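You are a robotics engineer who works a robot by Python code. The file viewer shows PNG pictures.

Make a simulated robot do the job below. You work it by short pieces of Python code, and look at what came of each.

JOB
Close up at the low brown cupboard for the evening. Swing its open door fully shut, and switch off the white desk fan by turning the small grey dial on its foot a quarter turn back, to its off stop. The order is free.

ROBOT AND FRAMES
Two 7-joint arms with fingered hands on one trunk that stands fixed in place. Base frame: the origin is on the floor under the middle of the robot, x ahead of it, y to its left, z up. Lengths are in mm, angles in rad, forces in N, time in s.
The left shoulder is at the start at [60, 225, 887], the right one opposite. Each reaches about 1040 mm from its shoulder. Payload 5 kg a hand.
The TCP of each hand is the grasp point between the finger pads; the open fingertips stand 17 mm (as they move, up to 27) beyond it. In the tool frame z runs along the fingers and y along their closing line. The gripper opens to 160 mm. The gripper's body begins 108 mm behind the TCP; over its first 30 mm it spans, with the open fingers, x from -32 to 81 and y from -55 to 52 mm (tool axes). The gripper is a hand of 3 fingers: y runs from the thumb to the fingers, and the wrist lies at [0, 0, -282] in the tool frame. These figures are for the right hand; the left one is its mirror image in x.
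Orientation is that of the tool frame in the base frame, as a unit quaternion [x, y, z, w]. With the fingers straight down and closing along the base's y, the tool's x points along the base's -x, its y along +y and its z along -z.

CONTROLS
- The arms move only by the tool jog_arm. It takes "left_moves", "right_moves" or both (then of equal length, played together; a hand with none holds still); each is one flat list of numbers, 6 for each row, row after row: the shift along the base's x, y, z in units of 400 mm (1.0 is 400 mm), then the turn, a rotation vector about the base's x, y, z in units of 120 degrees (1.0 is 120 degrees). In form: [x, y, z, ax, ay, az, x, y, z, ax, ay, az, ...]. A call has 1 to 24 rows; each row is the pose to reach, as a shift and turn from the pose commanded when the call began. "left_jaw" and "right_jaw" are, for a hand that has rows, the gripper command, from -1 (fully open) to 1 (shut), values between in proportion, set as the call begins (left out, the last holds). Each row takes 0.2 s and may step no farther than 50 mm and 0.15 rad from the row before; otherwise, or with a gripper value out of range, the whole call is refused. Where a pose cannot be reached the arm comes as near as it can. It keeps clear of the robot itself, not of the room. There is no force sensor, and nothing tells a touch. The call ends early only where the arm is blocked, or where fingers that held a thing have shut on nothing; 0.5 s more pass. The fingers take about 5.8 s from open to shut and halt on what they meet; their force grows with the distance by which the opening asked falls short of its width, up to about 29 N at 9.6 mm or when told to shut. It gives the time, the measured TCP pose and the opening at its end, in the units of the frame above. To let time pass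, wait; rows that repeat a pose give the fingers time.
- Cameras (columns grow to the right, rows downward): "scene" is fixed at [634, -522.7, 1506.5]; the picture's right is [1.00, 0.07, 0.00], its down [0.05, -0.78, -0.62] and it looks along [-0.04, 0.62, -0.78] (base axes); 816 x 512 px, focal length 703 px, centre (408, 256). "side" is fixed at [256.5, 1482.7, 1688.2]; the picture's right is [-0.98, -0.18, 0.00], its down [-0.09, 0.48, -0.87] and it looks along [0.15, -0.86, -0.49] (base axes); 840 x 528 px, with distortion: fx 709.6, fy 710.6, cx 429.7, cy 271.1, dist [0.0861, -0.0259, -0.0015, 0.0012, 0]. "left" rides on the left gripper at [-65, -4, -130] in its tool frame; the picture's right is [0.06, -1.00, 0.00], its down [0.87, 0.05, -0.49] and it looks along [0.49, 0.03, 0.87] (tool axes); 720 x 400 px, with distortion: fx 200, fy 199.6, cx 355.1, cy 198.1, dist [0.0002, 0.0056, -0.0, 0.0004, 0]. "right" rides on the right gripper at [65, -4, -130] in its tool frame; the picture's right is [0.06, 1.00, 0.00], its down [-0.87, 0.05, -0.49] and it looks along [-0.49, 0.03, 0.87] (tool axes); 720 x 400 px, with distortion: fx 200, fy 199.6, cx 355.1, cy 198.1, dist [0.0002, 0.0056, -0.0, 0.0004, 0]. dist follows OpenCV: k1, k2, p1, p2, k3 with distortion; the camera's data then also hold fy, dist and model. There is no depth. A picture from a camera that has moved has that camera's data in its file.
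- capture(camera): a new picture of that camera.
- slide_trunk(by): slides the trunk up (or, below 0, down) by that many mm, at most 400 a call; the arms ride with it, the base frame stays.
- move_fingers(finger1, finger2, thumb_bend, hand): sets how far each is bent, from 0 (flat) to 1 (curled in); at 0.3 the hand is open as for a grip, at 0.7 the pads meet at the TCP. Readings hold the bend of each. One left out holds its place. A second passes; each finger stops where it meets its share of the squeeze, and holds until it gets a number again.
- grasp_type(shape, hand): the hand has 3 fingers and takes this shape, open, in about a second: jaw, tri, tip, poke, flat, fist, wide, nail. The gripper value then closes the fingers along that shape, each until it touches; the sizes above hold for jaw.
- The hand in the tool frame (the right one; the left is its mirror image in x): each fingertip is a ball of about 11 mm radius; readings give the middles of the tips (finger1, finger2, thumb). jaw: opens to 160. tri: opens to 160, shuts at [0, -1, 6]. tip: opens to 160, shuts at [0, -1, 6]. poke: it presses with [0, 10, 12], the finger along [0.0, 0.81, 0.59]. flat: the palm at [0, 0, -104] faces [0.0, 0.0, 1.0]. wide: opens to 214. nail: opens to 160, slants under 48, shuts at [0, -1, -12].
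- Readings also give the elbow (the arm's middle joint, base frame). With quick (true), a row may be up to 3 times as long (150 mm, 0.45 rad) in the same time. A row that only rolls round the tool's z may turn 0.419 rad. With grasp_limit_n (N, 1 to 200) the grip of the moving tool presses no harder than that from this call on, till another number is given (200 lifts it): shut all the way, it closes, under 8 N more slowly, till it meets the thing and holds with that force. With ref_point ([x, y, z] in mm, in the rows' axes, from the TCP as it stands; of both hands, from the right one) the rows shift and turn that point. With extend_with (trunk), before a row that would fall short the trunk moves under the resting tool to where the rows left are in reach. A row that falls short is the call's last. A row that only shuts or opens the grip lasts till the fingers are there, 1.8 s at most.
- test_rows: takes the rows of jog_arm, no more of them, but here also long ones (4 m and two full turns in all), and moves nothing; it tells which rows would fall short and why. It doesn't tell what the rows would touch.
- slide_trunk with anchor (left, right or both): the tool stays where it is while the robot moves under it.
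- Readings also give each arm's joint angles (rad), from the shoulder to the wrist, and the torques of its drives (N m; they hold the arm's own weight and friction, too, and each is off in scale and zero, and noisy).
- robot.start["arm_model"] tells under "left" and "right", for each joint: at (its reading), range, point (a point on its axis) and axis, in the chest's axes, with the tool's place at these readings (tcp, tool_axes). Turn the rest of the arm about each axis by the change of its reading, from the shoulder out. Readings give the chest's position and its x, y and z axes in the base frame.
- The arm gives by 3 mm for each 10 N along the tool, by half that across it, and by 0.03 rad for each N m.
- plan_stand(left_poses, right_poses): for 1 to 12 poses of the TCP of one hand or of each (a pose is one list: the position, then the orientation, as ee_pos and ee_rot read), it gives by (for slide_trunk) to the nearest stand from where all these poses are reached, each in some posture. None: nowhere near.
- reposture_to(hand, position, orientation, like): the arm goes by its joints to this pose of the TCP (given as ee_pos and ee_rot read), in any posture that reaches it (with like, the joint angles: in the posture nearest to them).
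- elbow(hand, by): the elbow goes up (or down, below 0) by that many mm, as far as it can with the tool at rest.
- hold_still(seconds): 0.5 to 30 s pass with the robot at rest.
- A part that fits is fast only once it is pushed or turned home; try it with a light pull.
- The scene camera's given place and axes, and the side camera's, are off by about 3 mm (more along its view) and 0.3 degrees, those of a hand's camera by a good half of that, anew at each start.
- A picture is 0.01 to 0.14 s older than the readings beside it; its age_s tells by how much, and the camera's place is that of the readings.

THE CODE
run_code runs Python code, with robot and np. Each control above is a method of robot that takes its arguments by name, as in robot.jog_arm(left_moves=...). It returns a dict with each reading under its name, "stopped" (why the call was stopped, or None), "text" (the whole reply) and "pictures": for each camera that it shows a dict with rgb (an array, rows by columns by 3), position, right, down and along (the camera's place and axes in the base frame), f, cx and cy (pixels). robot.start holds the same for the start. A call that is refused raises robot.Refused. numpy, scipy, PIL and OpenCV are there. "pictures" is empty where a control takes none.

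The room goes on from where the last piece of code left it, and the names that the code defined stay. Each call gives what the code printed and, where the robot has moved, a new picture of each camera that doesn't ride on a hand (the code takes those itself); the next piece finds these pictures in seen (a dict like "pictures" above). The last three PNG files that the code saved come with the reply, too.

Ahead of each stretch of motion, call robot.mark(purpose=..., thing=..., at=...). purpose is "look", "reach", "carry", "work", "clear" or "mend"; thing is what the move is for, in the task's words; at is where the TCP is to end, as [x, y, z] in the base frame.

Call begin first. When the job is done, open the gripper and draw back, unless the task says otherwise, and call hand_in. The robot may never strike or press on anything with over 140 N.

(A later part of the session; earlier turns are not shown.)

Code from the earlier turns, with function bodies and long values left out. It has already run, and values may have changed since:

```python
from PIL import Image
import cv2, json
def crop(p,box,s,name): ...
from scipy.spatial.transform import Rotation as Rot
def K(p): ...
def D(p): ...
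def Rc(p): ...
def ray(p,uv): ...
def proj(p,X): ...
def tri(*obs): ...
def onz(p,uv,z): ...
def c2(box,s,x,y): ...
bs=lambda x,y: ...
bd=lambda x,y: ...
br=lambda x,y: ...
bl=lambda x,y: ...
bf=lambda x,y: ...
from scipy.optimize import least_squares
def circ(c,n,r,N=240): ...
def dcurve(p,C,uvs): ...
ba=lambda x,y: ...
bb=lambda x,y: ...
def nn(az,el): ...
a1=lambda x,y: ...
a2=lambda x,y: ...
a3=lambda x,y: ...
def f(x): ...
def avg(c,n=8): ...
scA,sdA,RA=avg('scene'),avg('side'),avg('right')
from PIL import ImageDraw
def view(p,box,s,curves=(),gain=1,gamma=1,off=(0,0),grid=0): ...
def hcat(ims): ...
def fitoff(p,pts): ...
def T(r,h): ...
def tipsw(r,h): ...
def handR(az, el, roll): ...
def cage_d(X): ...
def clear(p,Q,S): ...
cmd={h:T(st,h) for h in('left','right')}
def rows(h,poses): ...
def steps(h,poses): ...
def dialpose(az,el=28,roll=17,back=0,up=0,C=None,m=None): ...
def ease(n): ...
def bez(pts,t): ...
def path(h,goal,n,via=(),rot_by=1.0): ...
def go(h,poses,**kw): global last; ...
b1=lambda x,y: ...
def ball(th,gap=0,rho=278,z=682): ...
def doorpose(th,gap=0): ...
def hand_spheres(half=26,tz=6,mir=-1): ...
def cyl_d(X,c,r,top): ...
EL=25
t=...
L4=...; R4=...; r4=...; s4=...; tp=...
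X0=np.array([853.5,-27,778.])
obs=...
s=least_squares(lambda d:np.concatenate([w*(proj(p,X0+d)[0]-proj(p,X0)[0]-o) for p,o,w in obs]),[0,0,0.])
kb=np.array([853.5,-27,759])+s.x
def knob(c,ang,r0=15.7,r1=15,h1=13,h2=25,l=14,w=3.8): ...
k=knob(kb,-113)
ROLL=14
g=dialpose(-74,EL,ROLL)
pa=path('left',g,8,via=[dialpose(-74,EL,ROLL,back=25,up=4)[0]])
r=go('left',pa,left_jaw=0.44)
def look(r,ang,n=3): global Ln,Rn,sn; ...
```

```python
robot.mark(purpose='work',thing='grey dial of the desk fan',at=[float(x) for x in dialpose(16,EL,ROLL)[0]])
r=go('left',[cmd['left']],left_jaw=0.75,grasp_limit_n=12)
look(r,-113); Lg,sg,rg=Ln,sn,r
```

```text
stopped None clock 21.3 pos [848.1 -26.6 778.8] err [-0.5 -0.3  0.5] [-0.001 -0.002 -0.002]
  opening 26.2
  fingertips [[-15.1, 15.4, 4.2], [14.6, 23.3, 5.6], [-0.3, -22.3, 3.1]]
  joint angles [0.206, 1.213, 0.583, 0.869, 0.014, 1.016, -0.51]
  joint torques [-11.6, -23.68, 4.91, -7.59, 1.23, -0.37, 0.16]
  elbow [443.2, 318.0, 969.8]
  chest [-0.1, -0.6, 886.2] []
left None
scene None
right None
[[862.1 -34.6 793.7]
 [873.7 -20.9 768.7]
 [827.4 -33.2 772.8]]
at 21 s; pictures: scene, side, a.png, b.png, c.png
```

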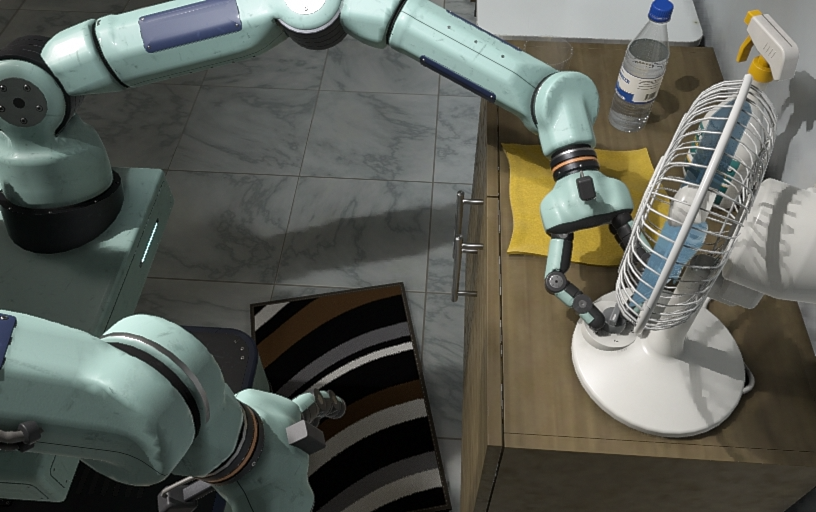

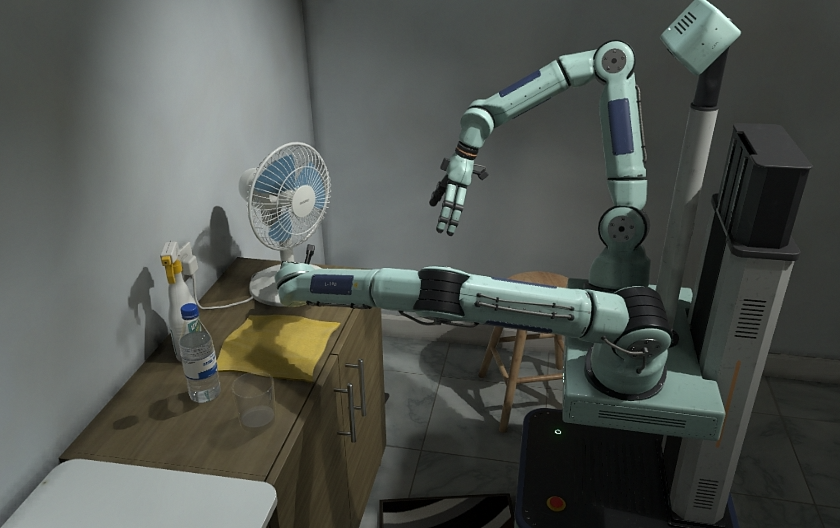

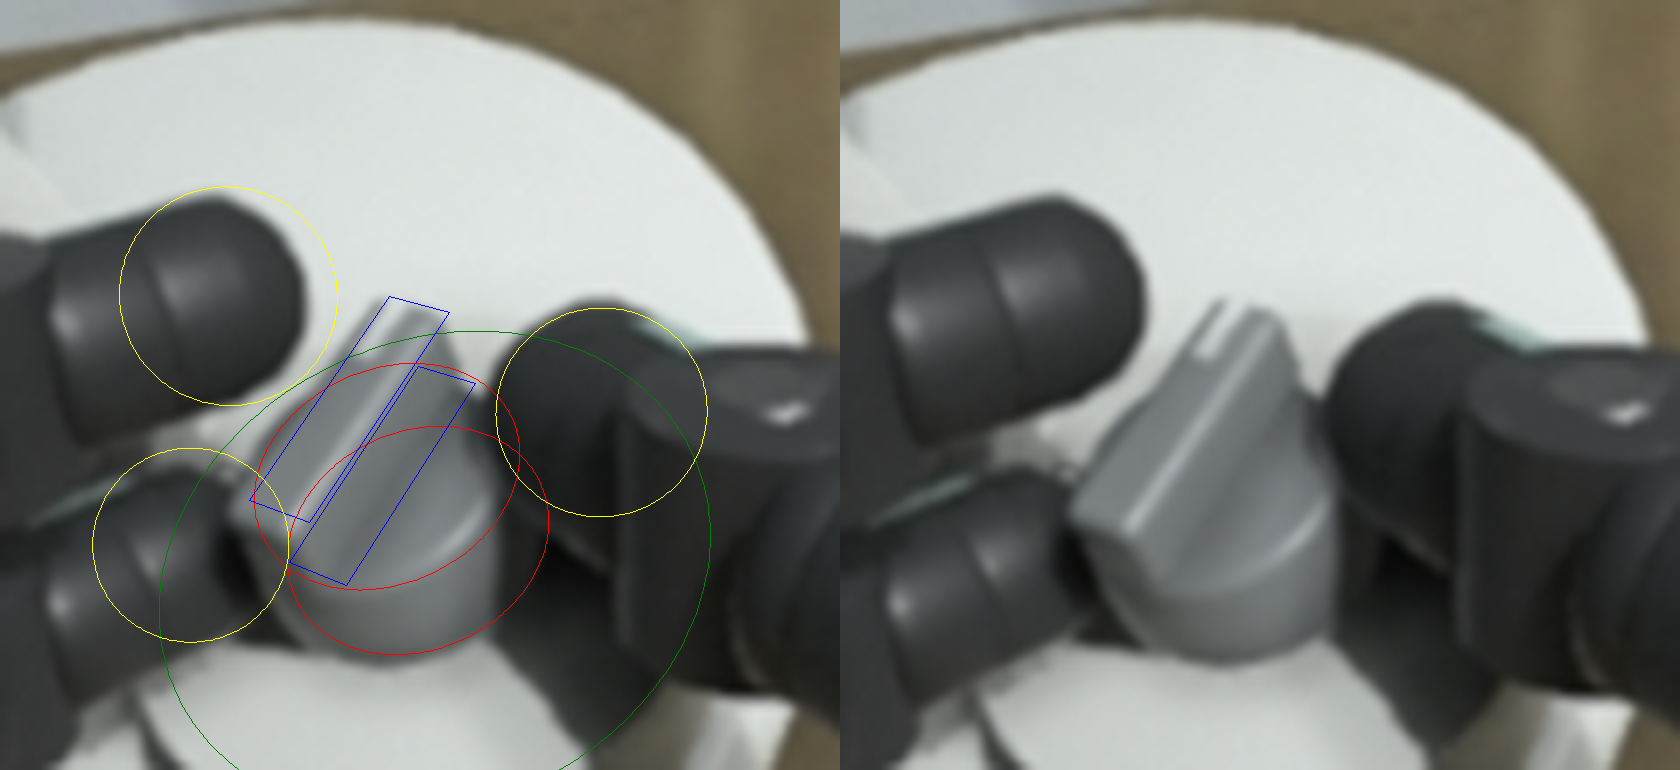

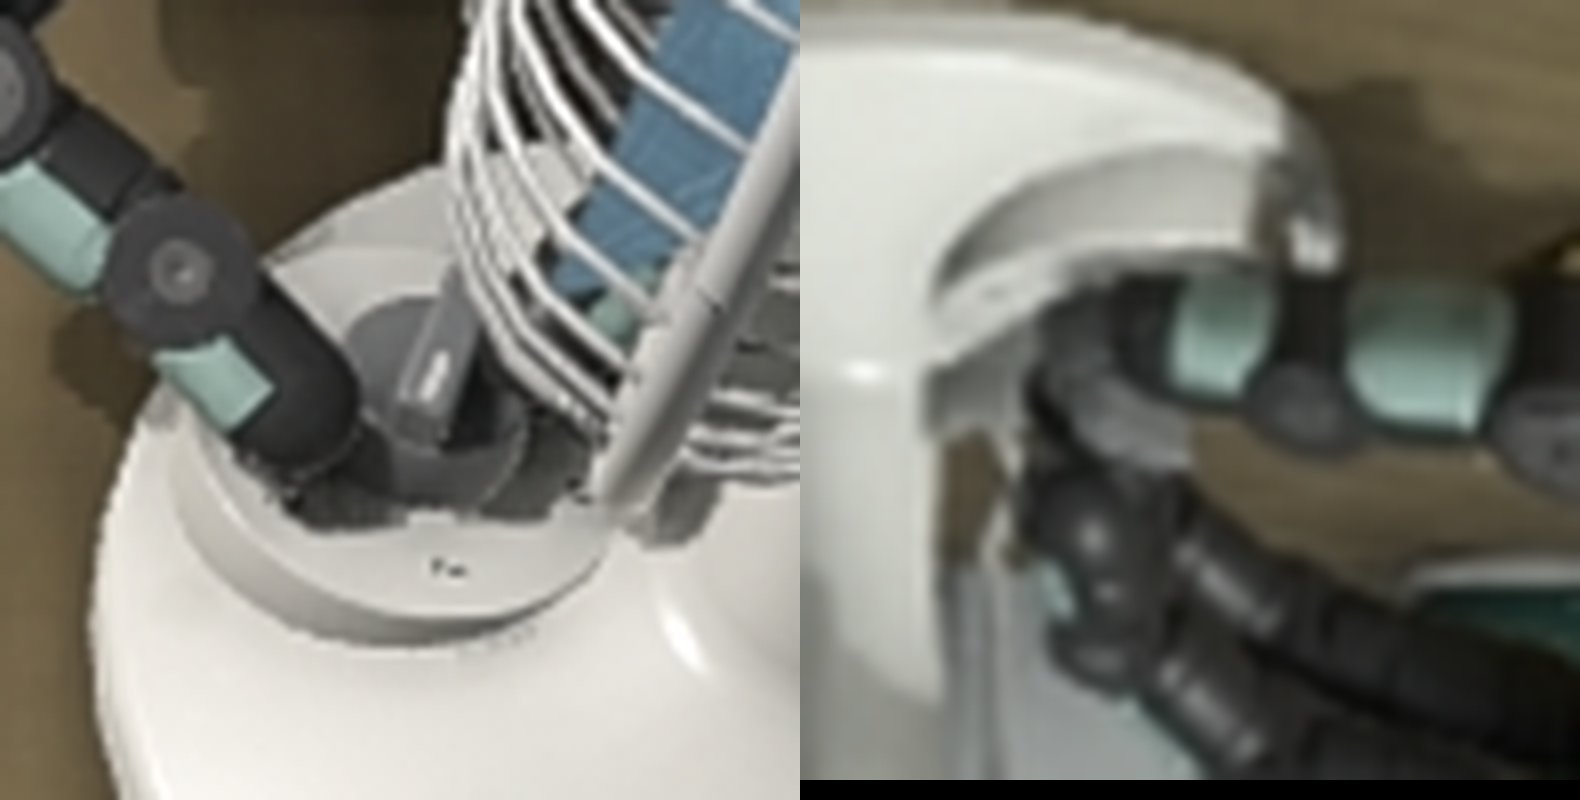

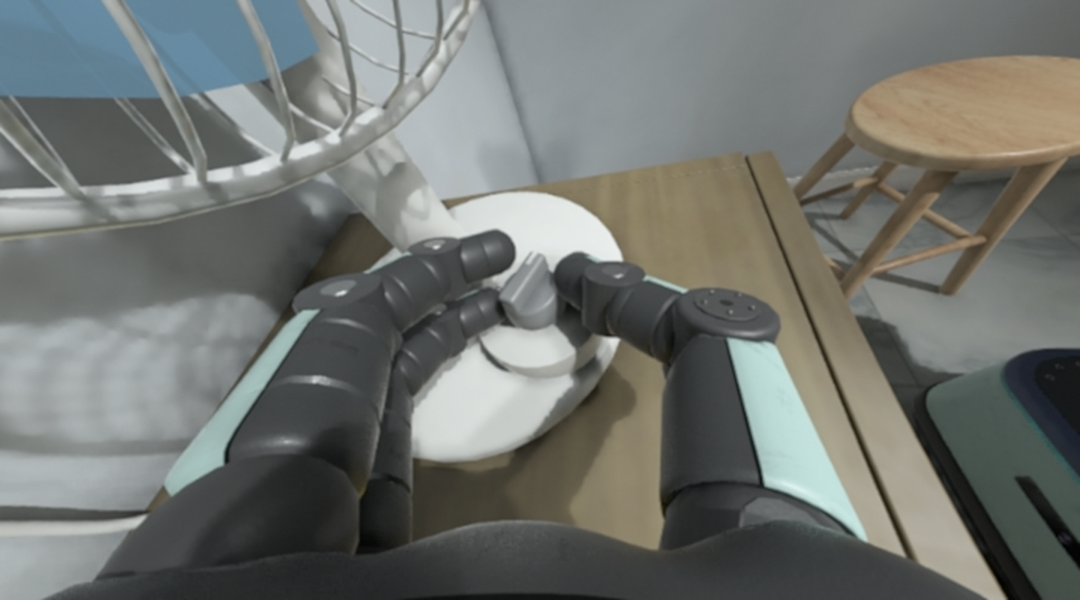

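```python
AX=np.array([850.9,-27.2,0]); pg,Qg=cmd['left']
def turned(a):
    Z=Rot.from_rotvec([0,0,np.radians(a)]); return (AX+Z.apply(pg-AX),Z*Qg)
pa=[turned(a) for a in(2,6,11,17,23,29,34,38,40)]
print(steps('left',pa))
r=go('left',pa)
look(r,-113+40)
```

```text
[(0, 0.035), (0, 0.07), (0, 0.087), (0, 0.105), (0, 0.105), (0, 0.105), (0, 0.087), (0, 0.07), (0, 0.035)]
stopped None clock 23.6 pos [846.9 -28.5 779.8] err [-1.7 -0.5  1.5] [-0.001 -0.003 -0.003]
  opening 23.9
  fingertips [[-14.4, 17.7, 4.9], [15.1, 22.9, 6.3], [0.4, -22.0, 4.1]]
  joint angles [0.26, 1.016, 0.695, 1.585, 0.553, -0.339, -0.007]
  joint torques [-10.65, -19.72, 6.66, -7.53, -0.46, -0.67, 0.01]
  elbow [412.0, 351.8, 1034.6]
  chest [-0.1, -0.6, 886.2] []
left None
scene None
right None
[[864.6 -24.  794.3]
 [863.   -8.1 768.9]
 [836.1 -46.8 772.9]]
at 24 s; pictures: scene, side, a.png, b.png, c.png
```

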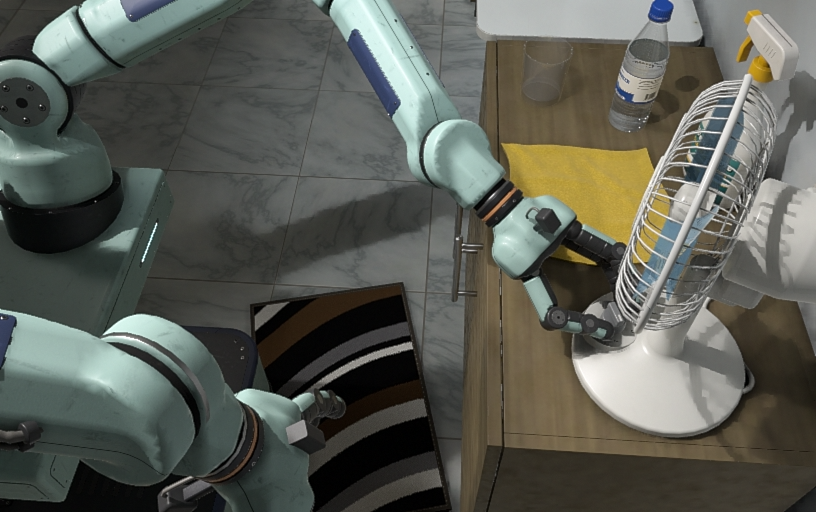

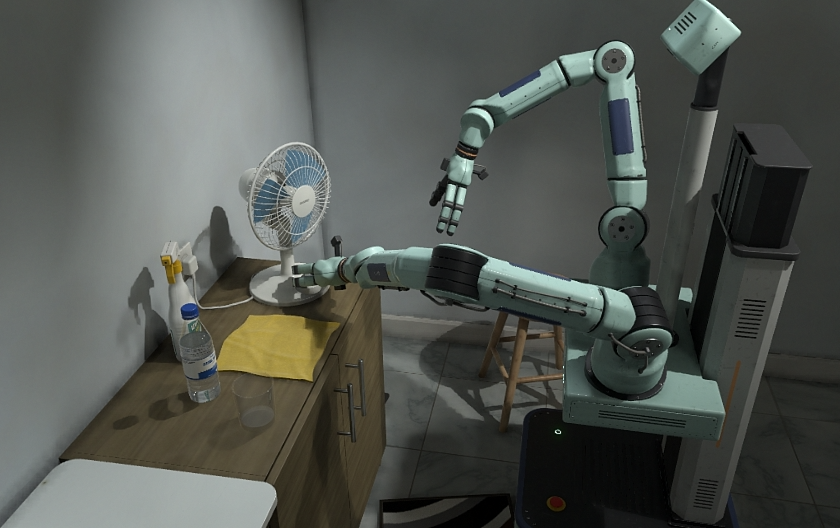

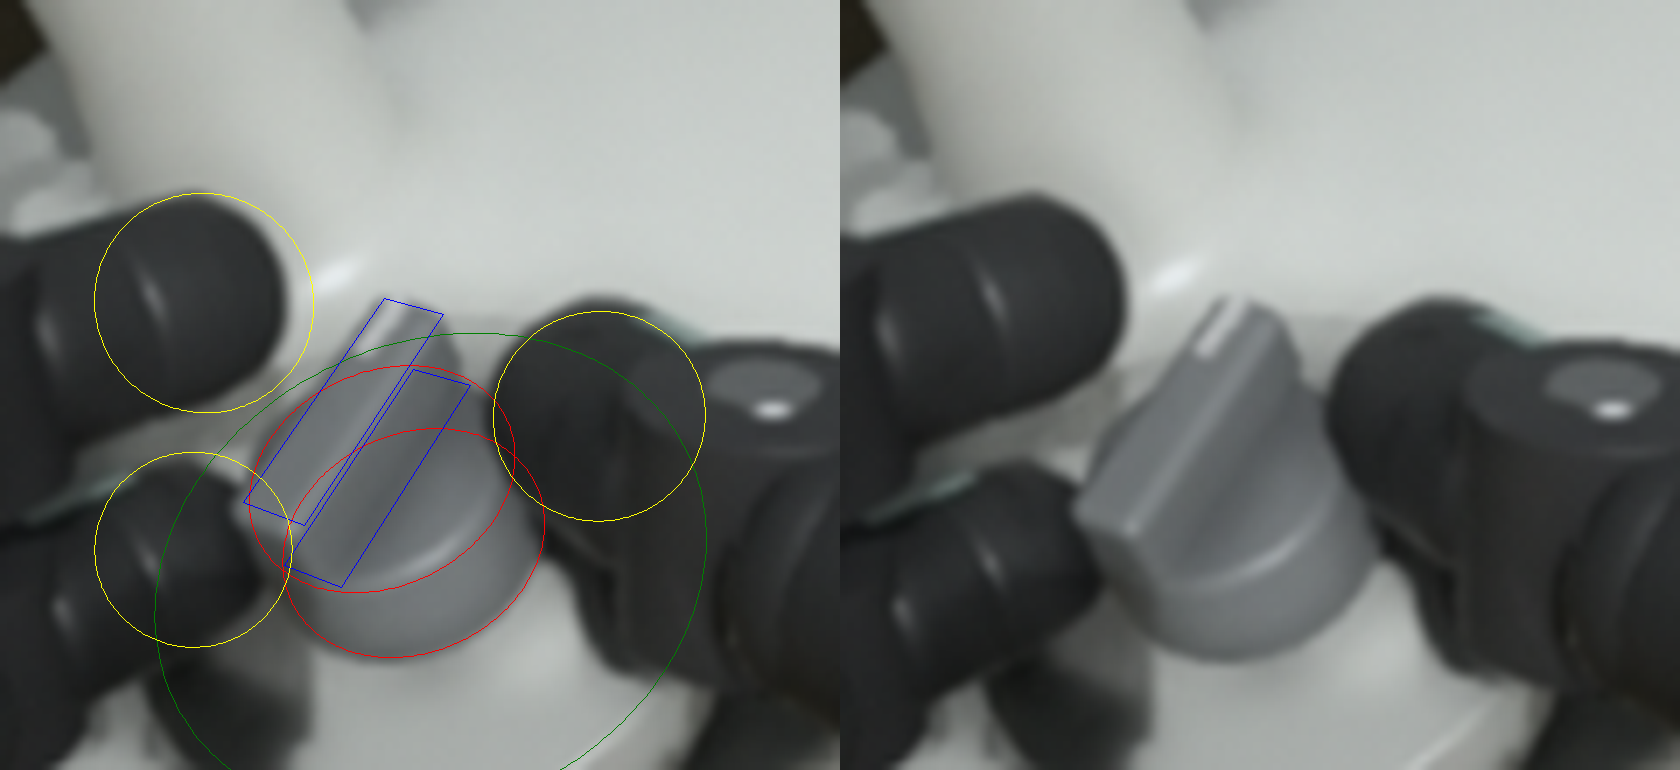

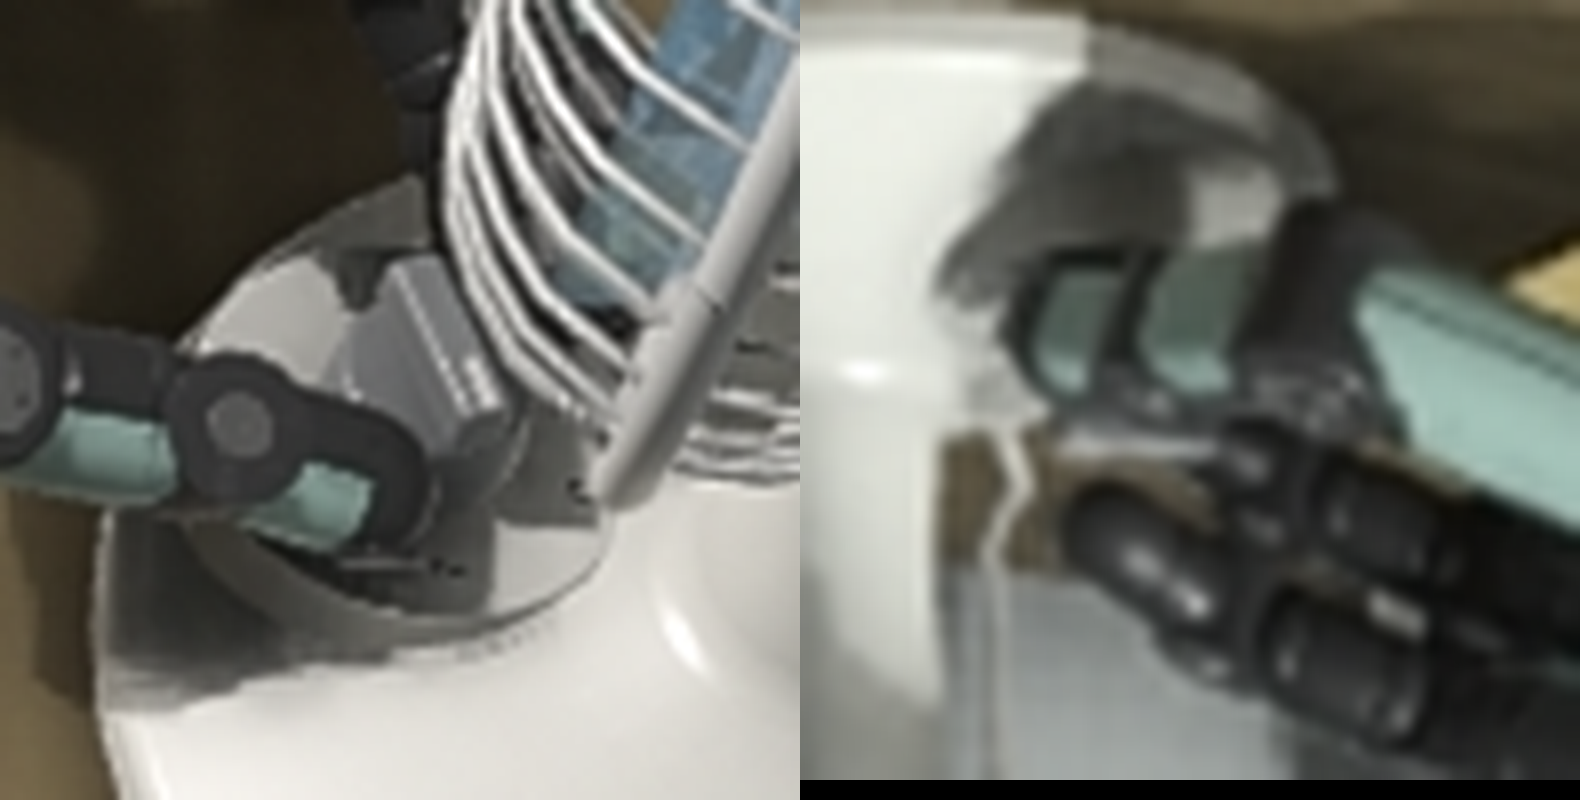

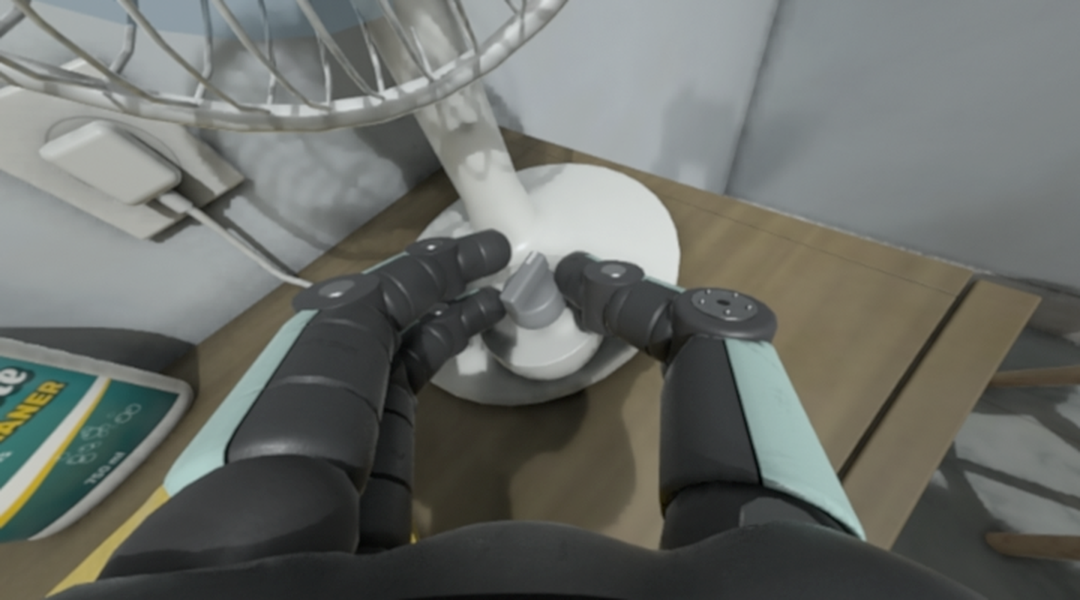

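```python
for n_,q in(('0',(162,265)),('2',(521,192))):
    X=onz(L4,np.array(c2((325,140),9,*q))-[-.1,.55],755.7);print(n_,X,np.degrees(np.arctan2(X[1]-kb[1],X[0]-kb[0])))
pa=[turned(a) for a in(42,46,51,57,63,69,75,80,84,87,89.5,91,92)]
print([int(clear(p,Q,hand_spheres(25))) for p,Q in pa])
t=robot.test_rows(left_moves=rows('left',pa))['text'];print(t)
if 'every row' in t:
    robot.mark(purpose='work',thing='grey dial of the desk fan',at=[float(x) for x in pa[-1][0]])
    r=go('left',pa)
    look(r,-113+92)
```

```text
0 [877.  -41.3 755.7] -27.700587479897568
2 [829.6 -45.6 755.7] -139.5343679719127
[43, 44, 46, 48, 49, 51, 51, 47, 42, 39, 36, 34, 33]
every row is in reach
left fingertips at the last pose, as now bent (base frame): [[858.0, -14.0, 794.0], [844.0, -5.0, 768.0], [859.0, -51.0, 772.0]]
stopped None clock 28.9 pos [849.6 -31.3 779.7] err [-0.5 -1.8  1.4] [ 0.002 -0.002  0.   ]
  opening 23.6
  fingertips [[-14.4, 17.7, 4.9], [14.6, 23.8, 6.9], [0.5, -20.5, 4.3]]
  joint angles [-0.218, 1.192, 0.539, 1.337, 1.41, -1.494, 0.557]
  joint torques [-9.01, -21.17, 3.56, -6.96, -0.6, -1.13, 0.13]
  elbow [430.1, 170.0, 1034.5]
  chest [-0.1, -0.7, 886.3] []
left None
scene None
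right None
[[856.9 -14.6 794.2]
 [844.   -5.1 769.2]
 [857.2 -49.6 772.9]]
at 29 s; pictures: scene, side, a.png, b.png, c.png
```

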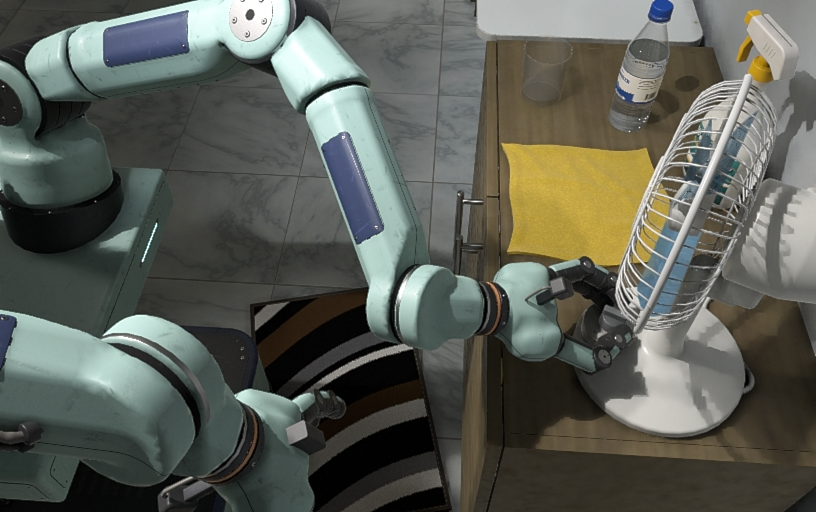

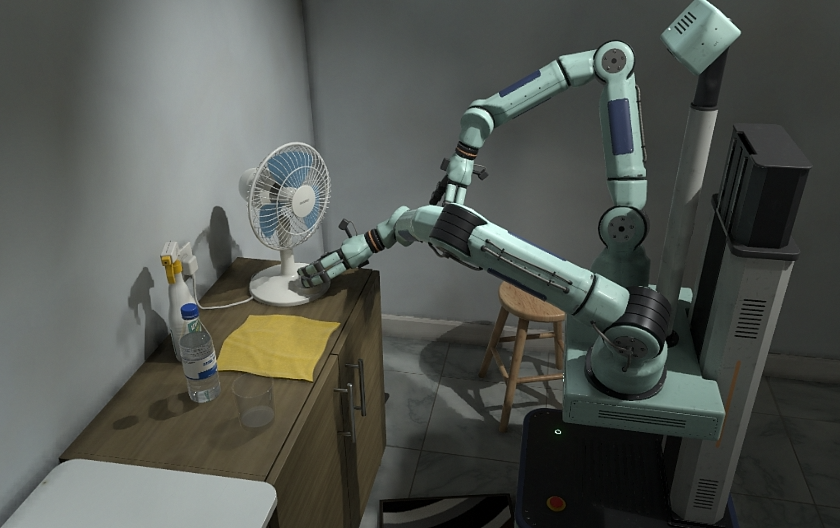

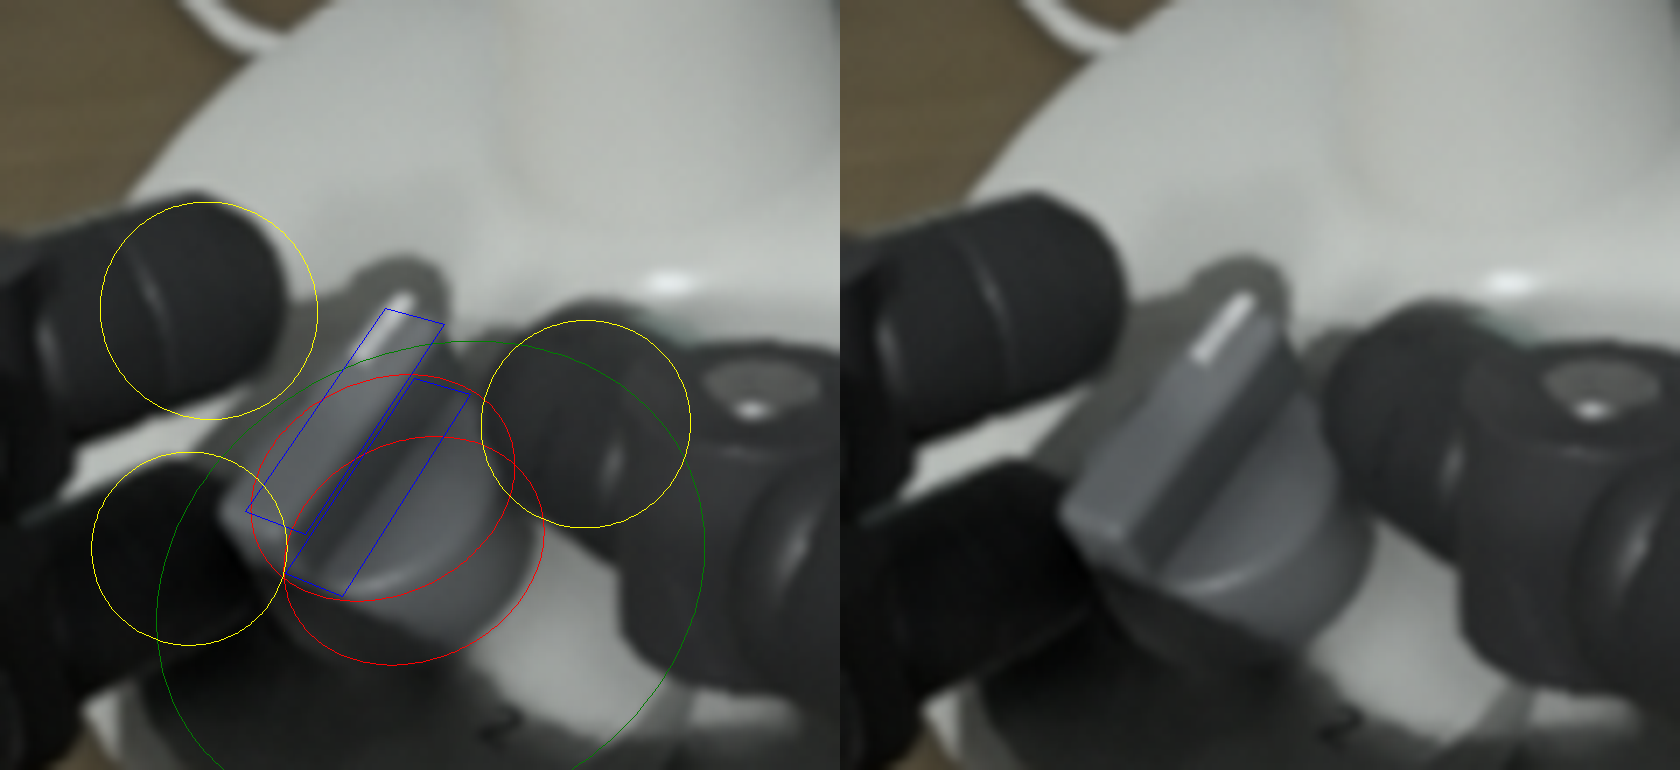

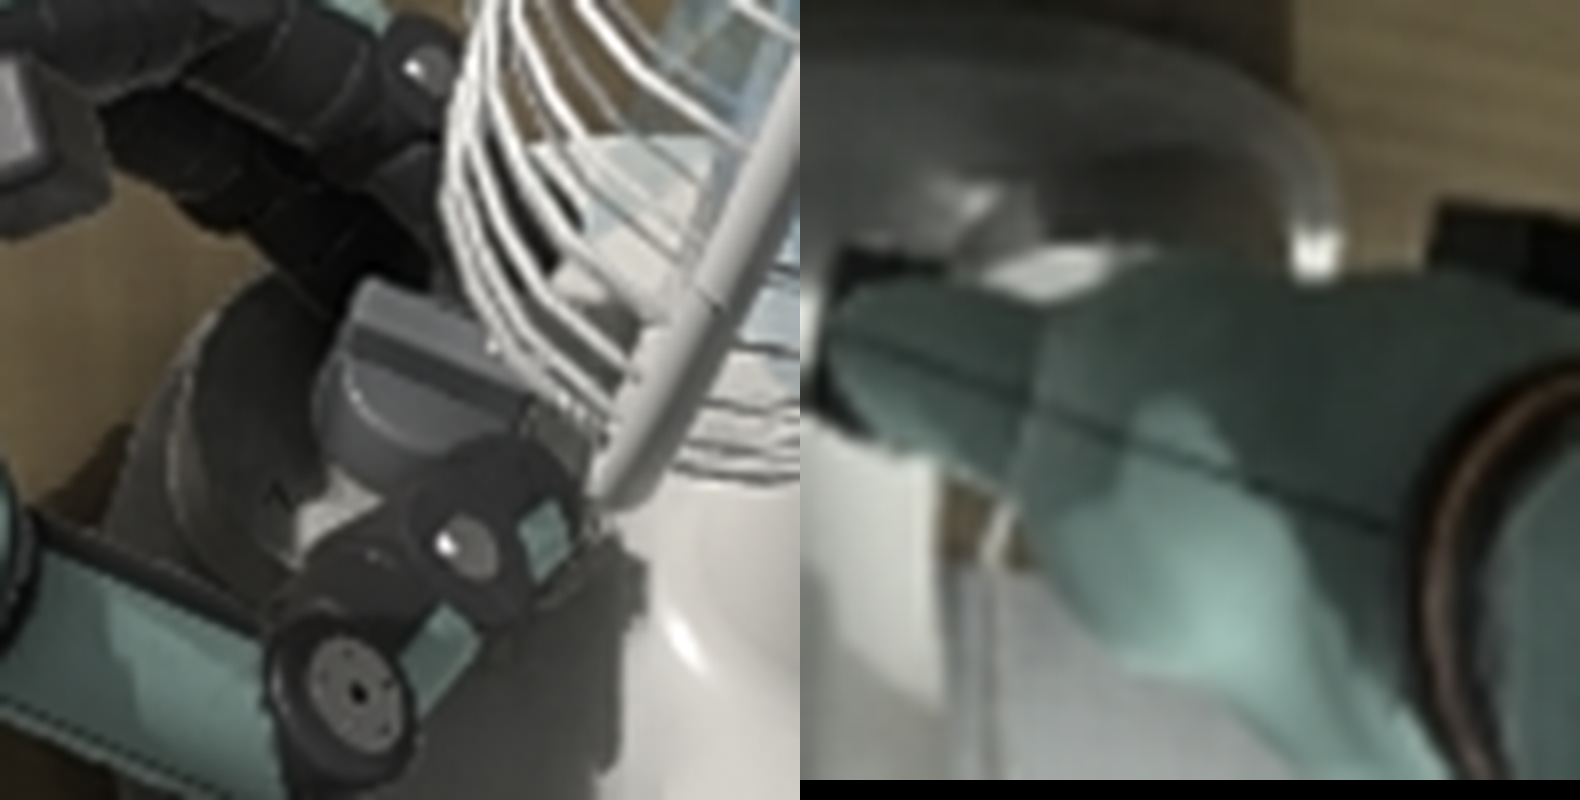

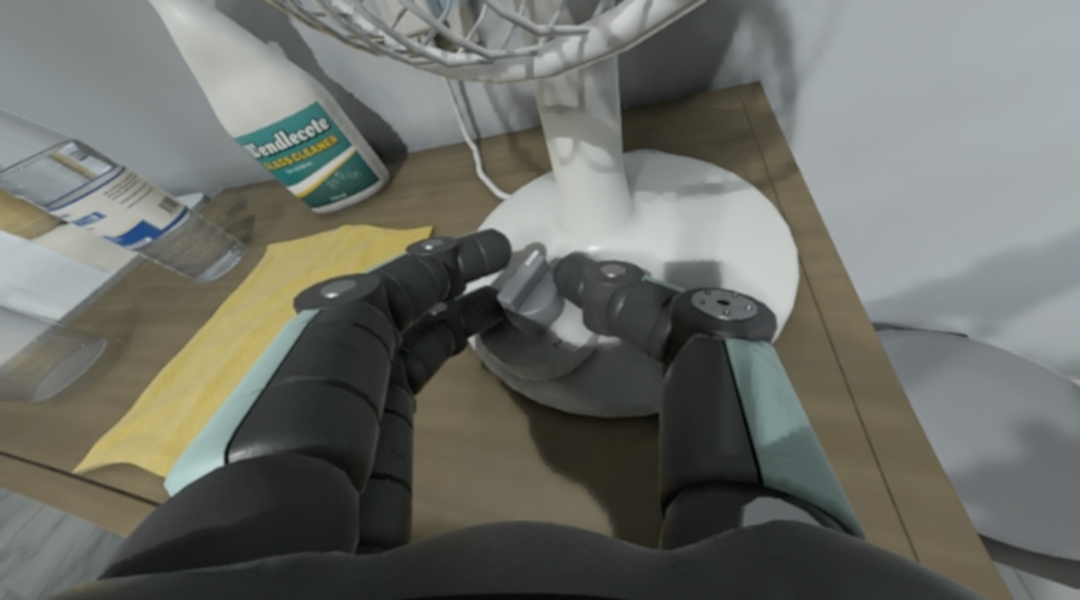

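```python
def top(p,z,off=(0,0),half=40,s=10,gain=1):
    g=(np.arange(2*half*s)+.5)/s-half
    X,Y=np.meshgrid(kb[0]+g,kb[1]-g)
    q=(proj(p,np.c_[X.ravel(),Y.ravel(),np.full(X.size,z)])+off).astype(np.float32)
    return np.clip(cv2.remap(p['rgb'],q[:,0].reshape(X.shape),q[:,1].reshape(X.shape),cv2.INTER_CUBIC)*float(gain),0,255).astype(np.uint8)
def withline(a,ang):
    im=Image.fromarray(a).rotate(-ang,Image.BICUBIC);d=ImageDraw.Draw(im);n=im.width
    for y in(-120,-80,80,120): d.line([(0,n/2+y),(n,n/2+y)],fill='red')
    return im
Le,se=Ln,sn
hcat([withline(top(Lg,784,half=24,s=16),-113),withline(top(Le,784,half=24,s=16,gain=1.4),-23)]).save('a.png')
hcat([withline(top(scA,784,(5.4,-2.7),half=24,s=16),-113),withline(top(se,784,(5.4,-2.7),half=24,s=16,gain=1.3),-23)]).save('b.png')
```

```text
at 29 s; pictures: a.png, b.png
```

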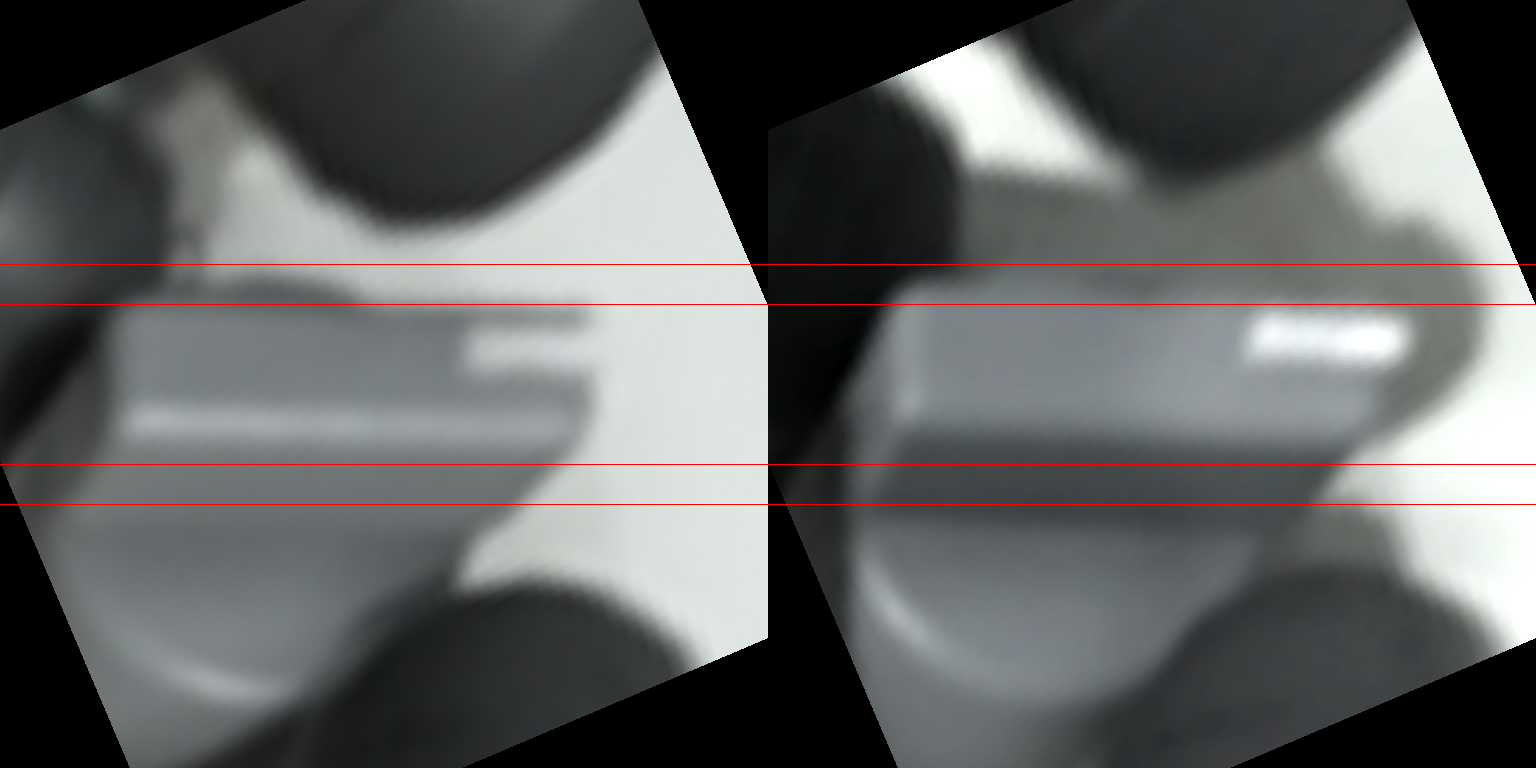

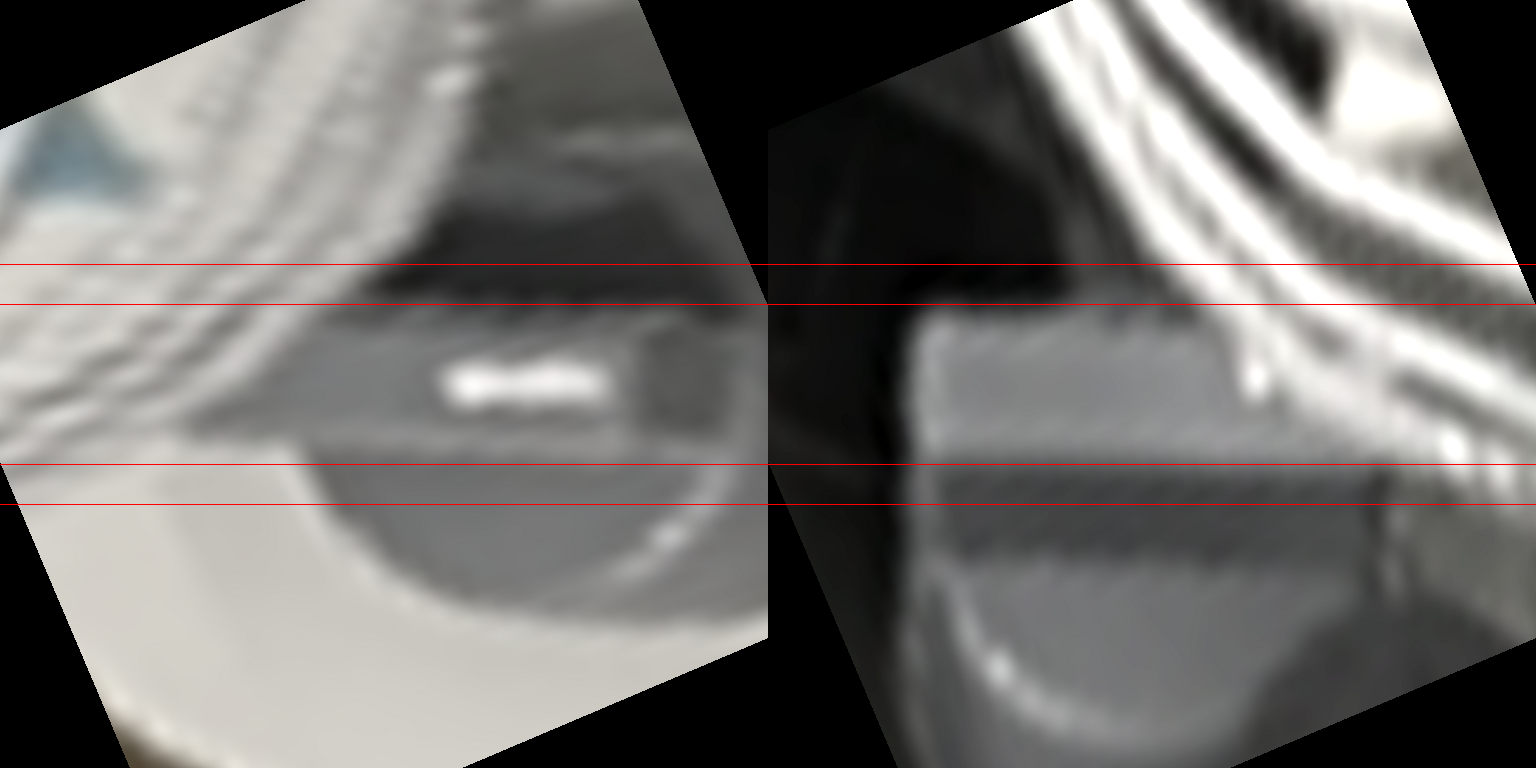

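```python
p0,Q0=cmd['left']
g=(np.array([610,110,900.]),handR(0,50,0))
pa=path('left',g,15,via=[p0+Q0.apply([0,0,-130])+[0,0,12]])
print(steps('left',pa),[int(clear(p,Q,hand_spheres(min(91,36+8*i)))) for i,(p,Q) in enumerate(pa)])
t=robot.test_rows(left_moves=rows('left',pa))['text'];print(t)
if 'every row' in t:
    robot.mark(purpose='clear',thing='grey dial of the desk fan',at=[float(x) for x in g[0]])
    r=go('left',[cmd['left']],left_jaw=0.42)
    if r['left_opening']>40:
        r=go('left',pa,left_jaw=-1)
    Lf,sf,Rf,df=avg('left',3),avg('scene',3),avg('right',3),avg('side',3)
    hcat([view(scA,(560,270,660,370),8),view(sf,(560,270,660,370),8)]).save('a.png')
    hcat([withline(top(se,784,(5.4,-2.7),half=24,s=16,gain=1.3),-25),withline(top(sf,784,(5.4,-2.7),half=24,s=16),-25)]).save('b.png')
    view(Lf,(0,0,720,400),2,gamma=.8).save('c.png')
```

```text
[(3, 0.005), (10, 0.016), (16, 0.026), (22, 0.035), (27, 0.042), (30, 0.048), (32, 0.051), (33, 0.052), (32, 0.051), (30, 0.048), (27, 0.042), (22, 0.035), (16, 0.026), (10, 0.016), (3, 0.005)] [34, 40, 49, 64, 73, 79, 92, 108, 128, 151, 171, 189, 203, 211, 214]
every row is in reach
left fingertips at the last pose, as now bent (base frame): [[624.0, 124.0, 907.0], [603.0, 133.0, 886.0], [613.0, 87.0, 898.0]]
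stopped None clock 32.6 pos [850.1 -30.7 780.4] err [ 0.  -1.2  2.1] [-0.    -0.002  0.001]
  opening 46.6
  fingertips [[-14.4, 32.5, 5.7], [14.9, 33.7, 6.0], [-0.8, -35.0, 5.9]]
  joint angles [-0.218, 1.19, 0.539, 1.339, 1.41, -1.492, 0.559]
  joint torques [-10.3, -21.31, 4.37, -7.16, -1.39, -1.03, 0.08]
  elbow [432.5, 167.1, 1033.3]
  chest [0.0, -0.7, 886.2] []
stopped None clock 36.0 pos [609.6 107.7 899.4] err [-0.4 -2.3 -0.6] [ 0.    -0.002  0.   ]
  opening 160.1
  fingertips [[-14.9, 91.2, 6.9], [15.1, 90.5, 5.6], [-0.2, -91.9, 4.8]]
  joint angles [0.37, 0.363, 1.007, 2.086, 2.03, -1.056, 0.103]
  joint torques [-6.24, -12.09, 4.26, -9.56, -0.75, -0.28, 0.07]
  elbow [222.5, 377.8, 1221.9]
  chest [0.0, -0.6, 886.4] []
left None
scene None
right None
side None
at 36 s; pictures: scene, side, a.png, b.png, c.png
```

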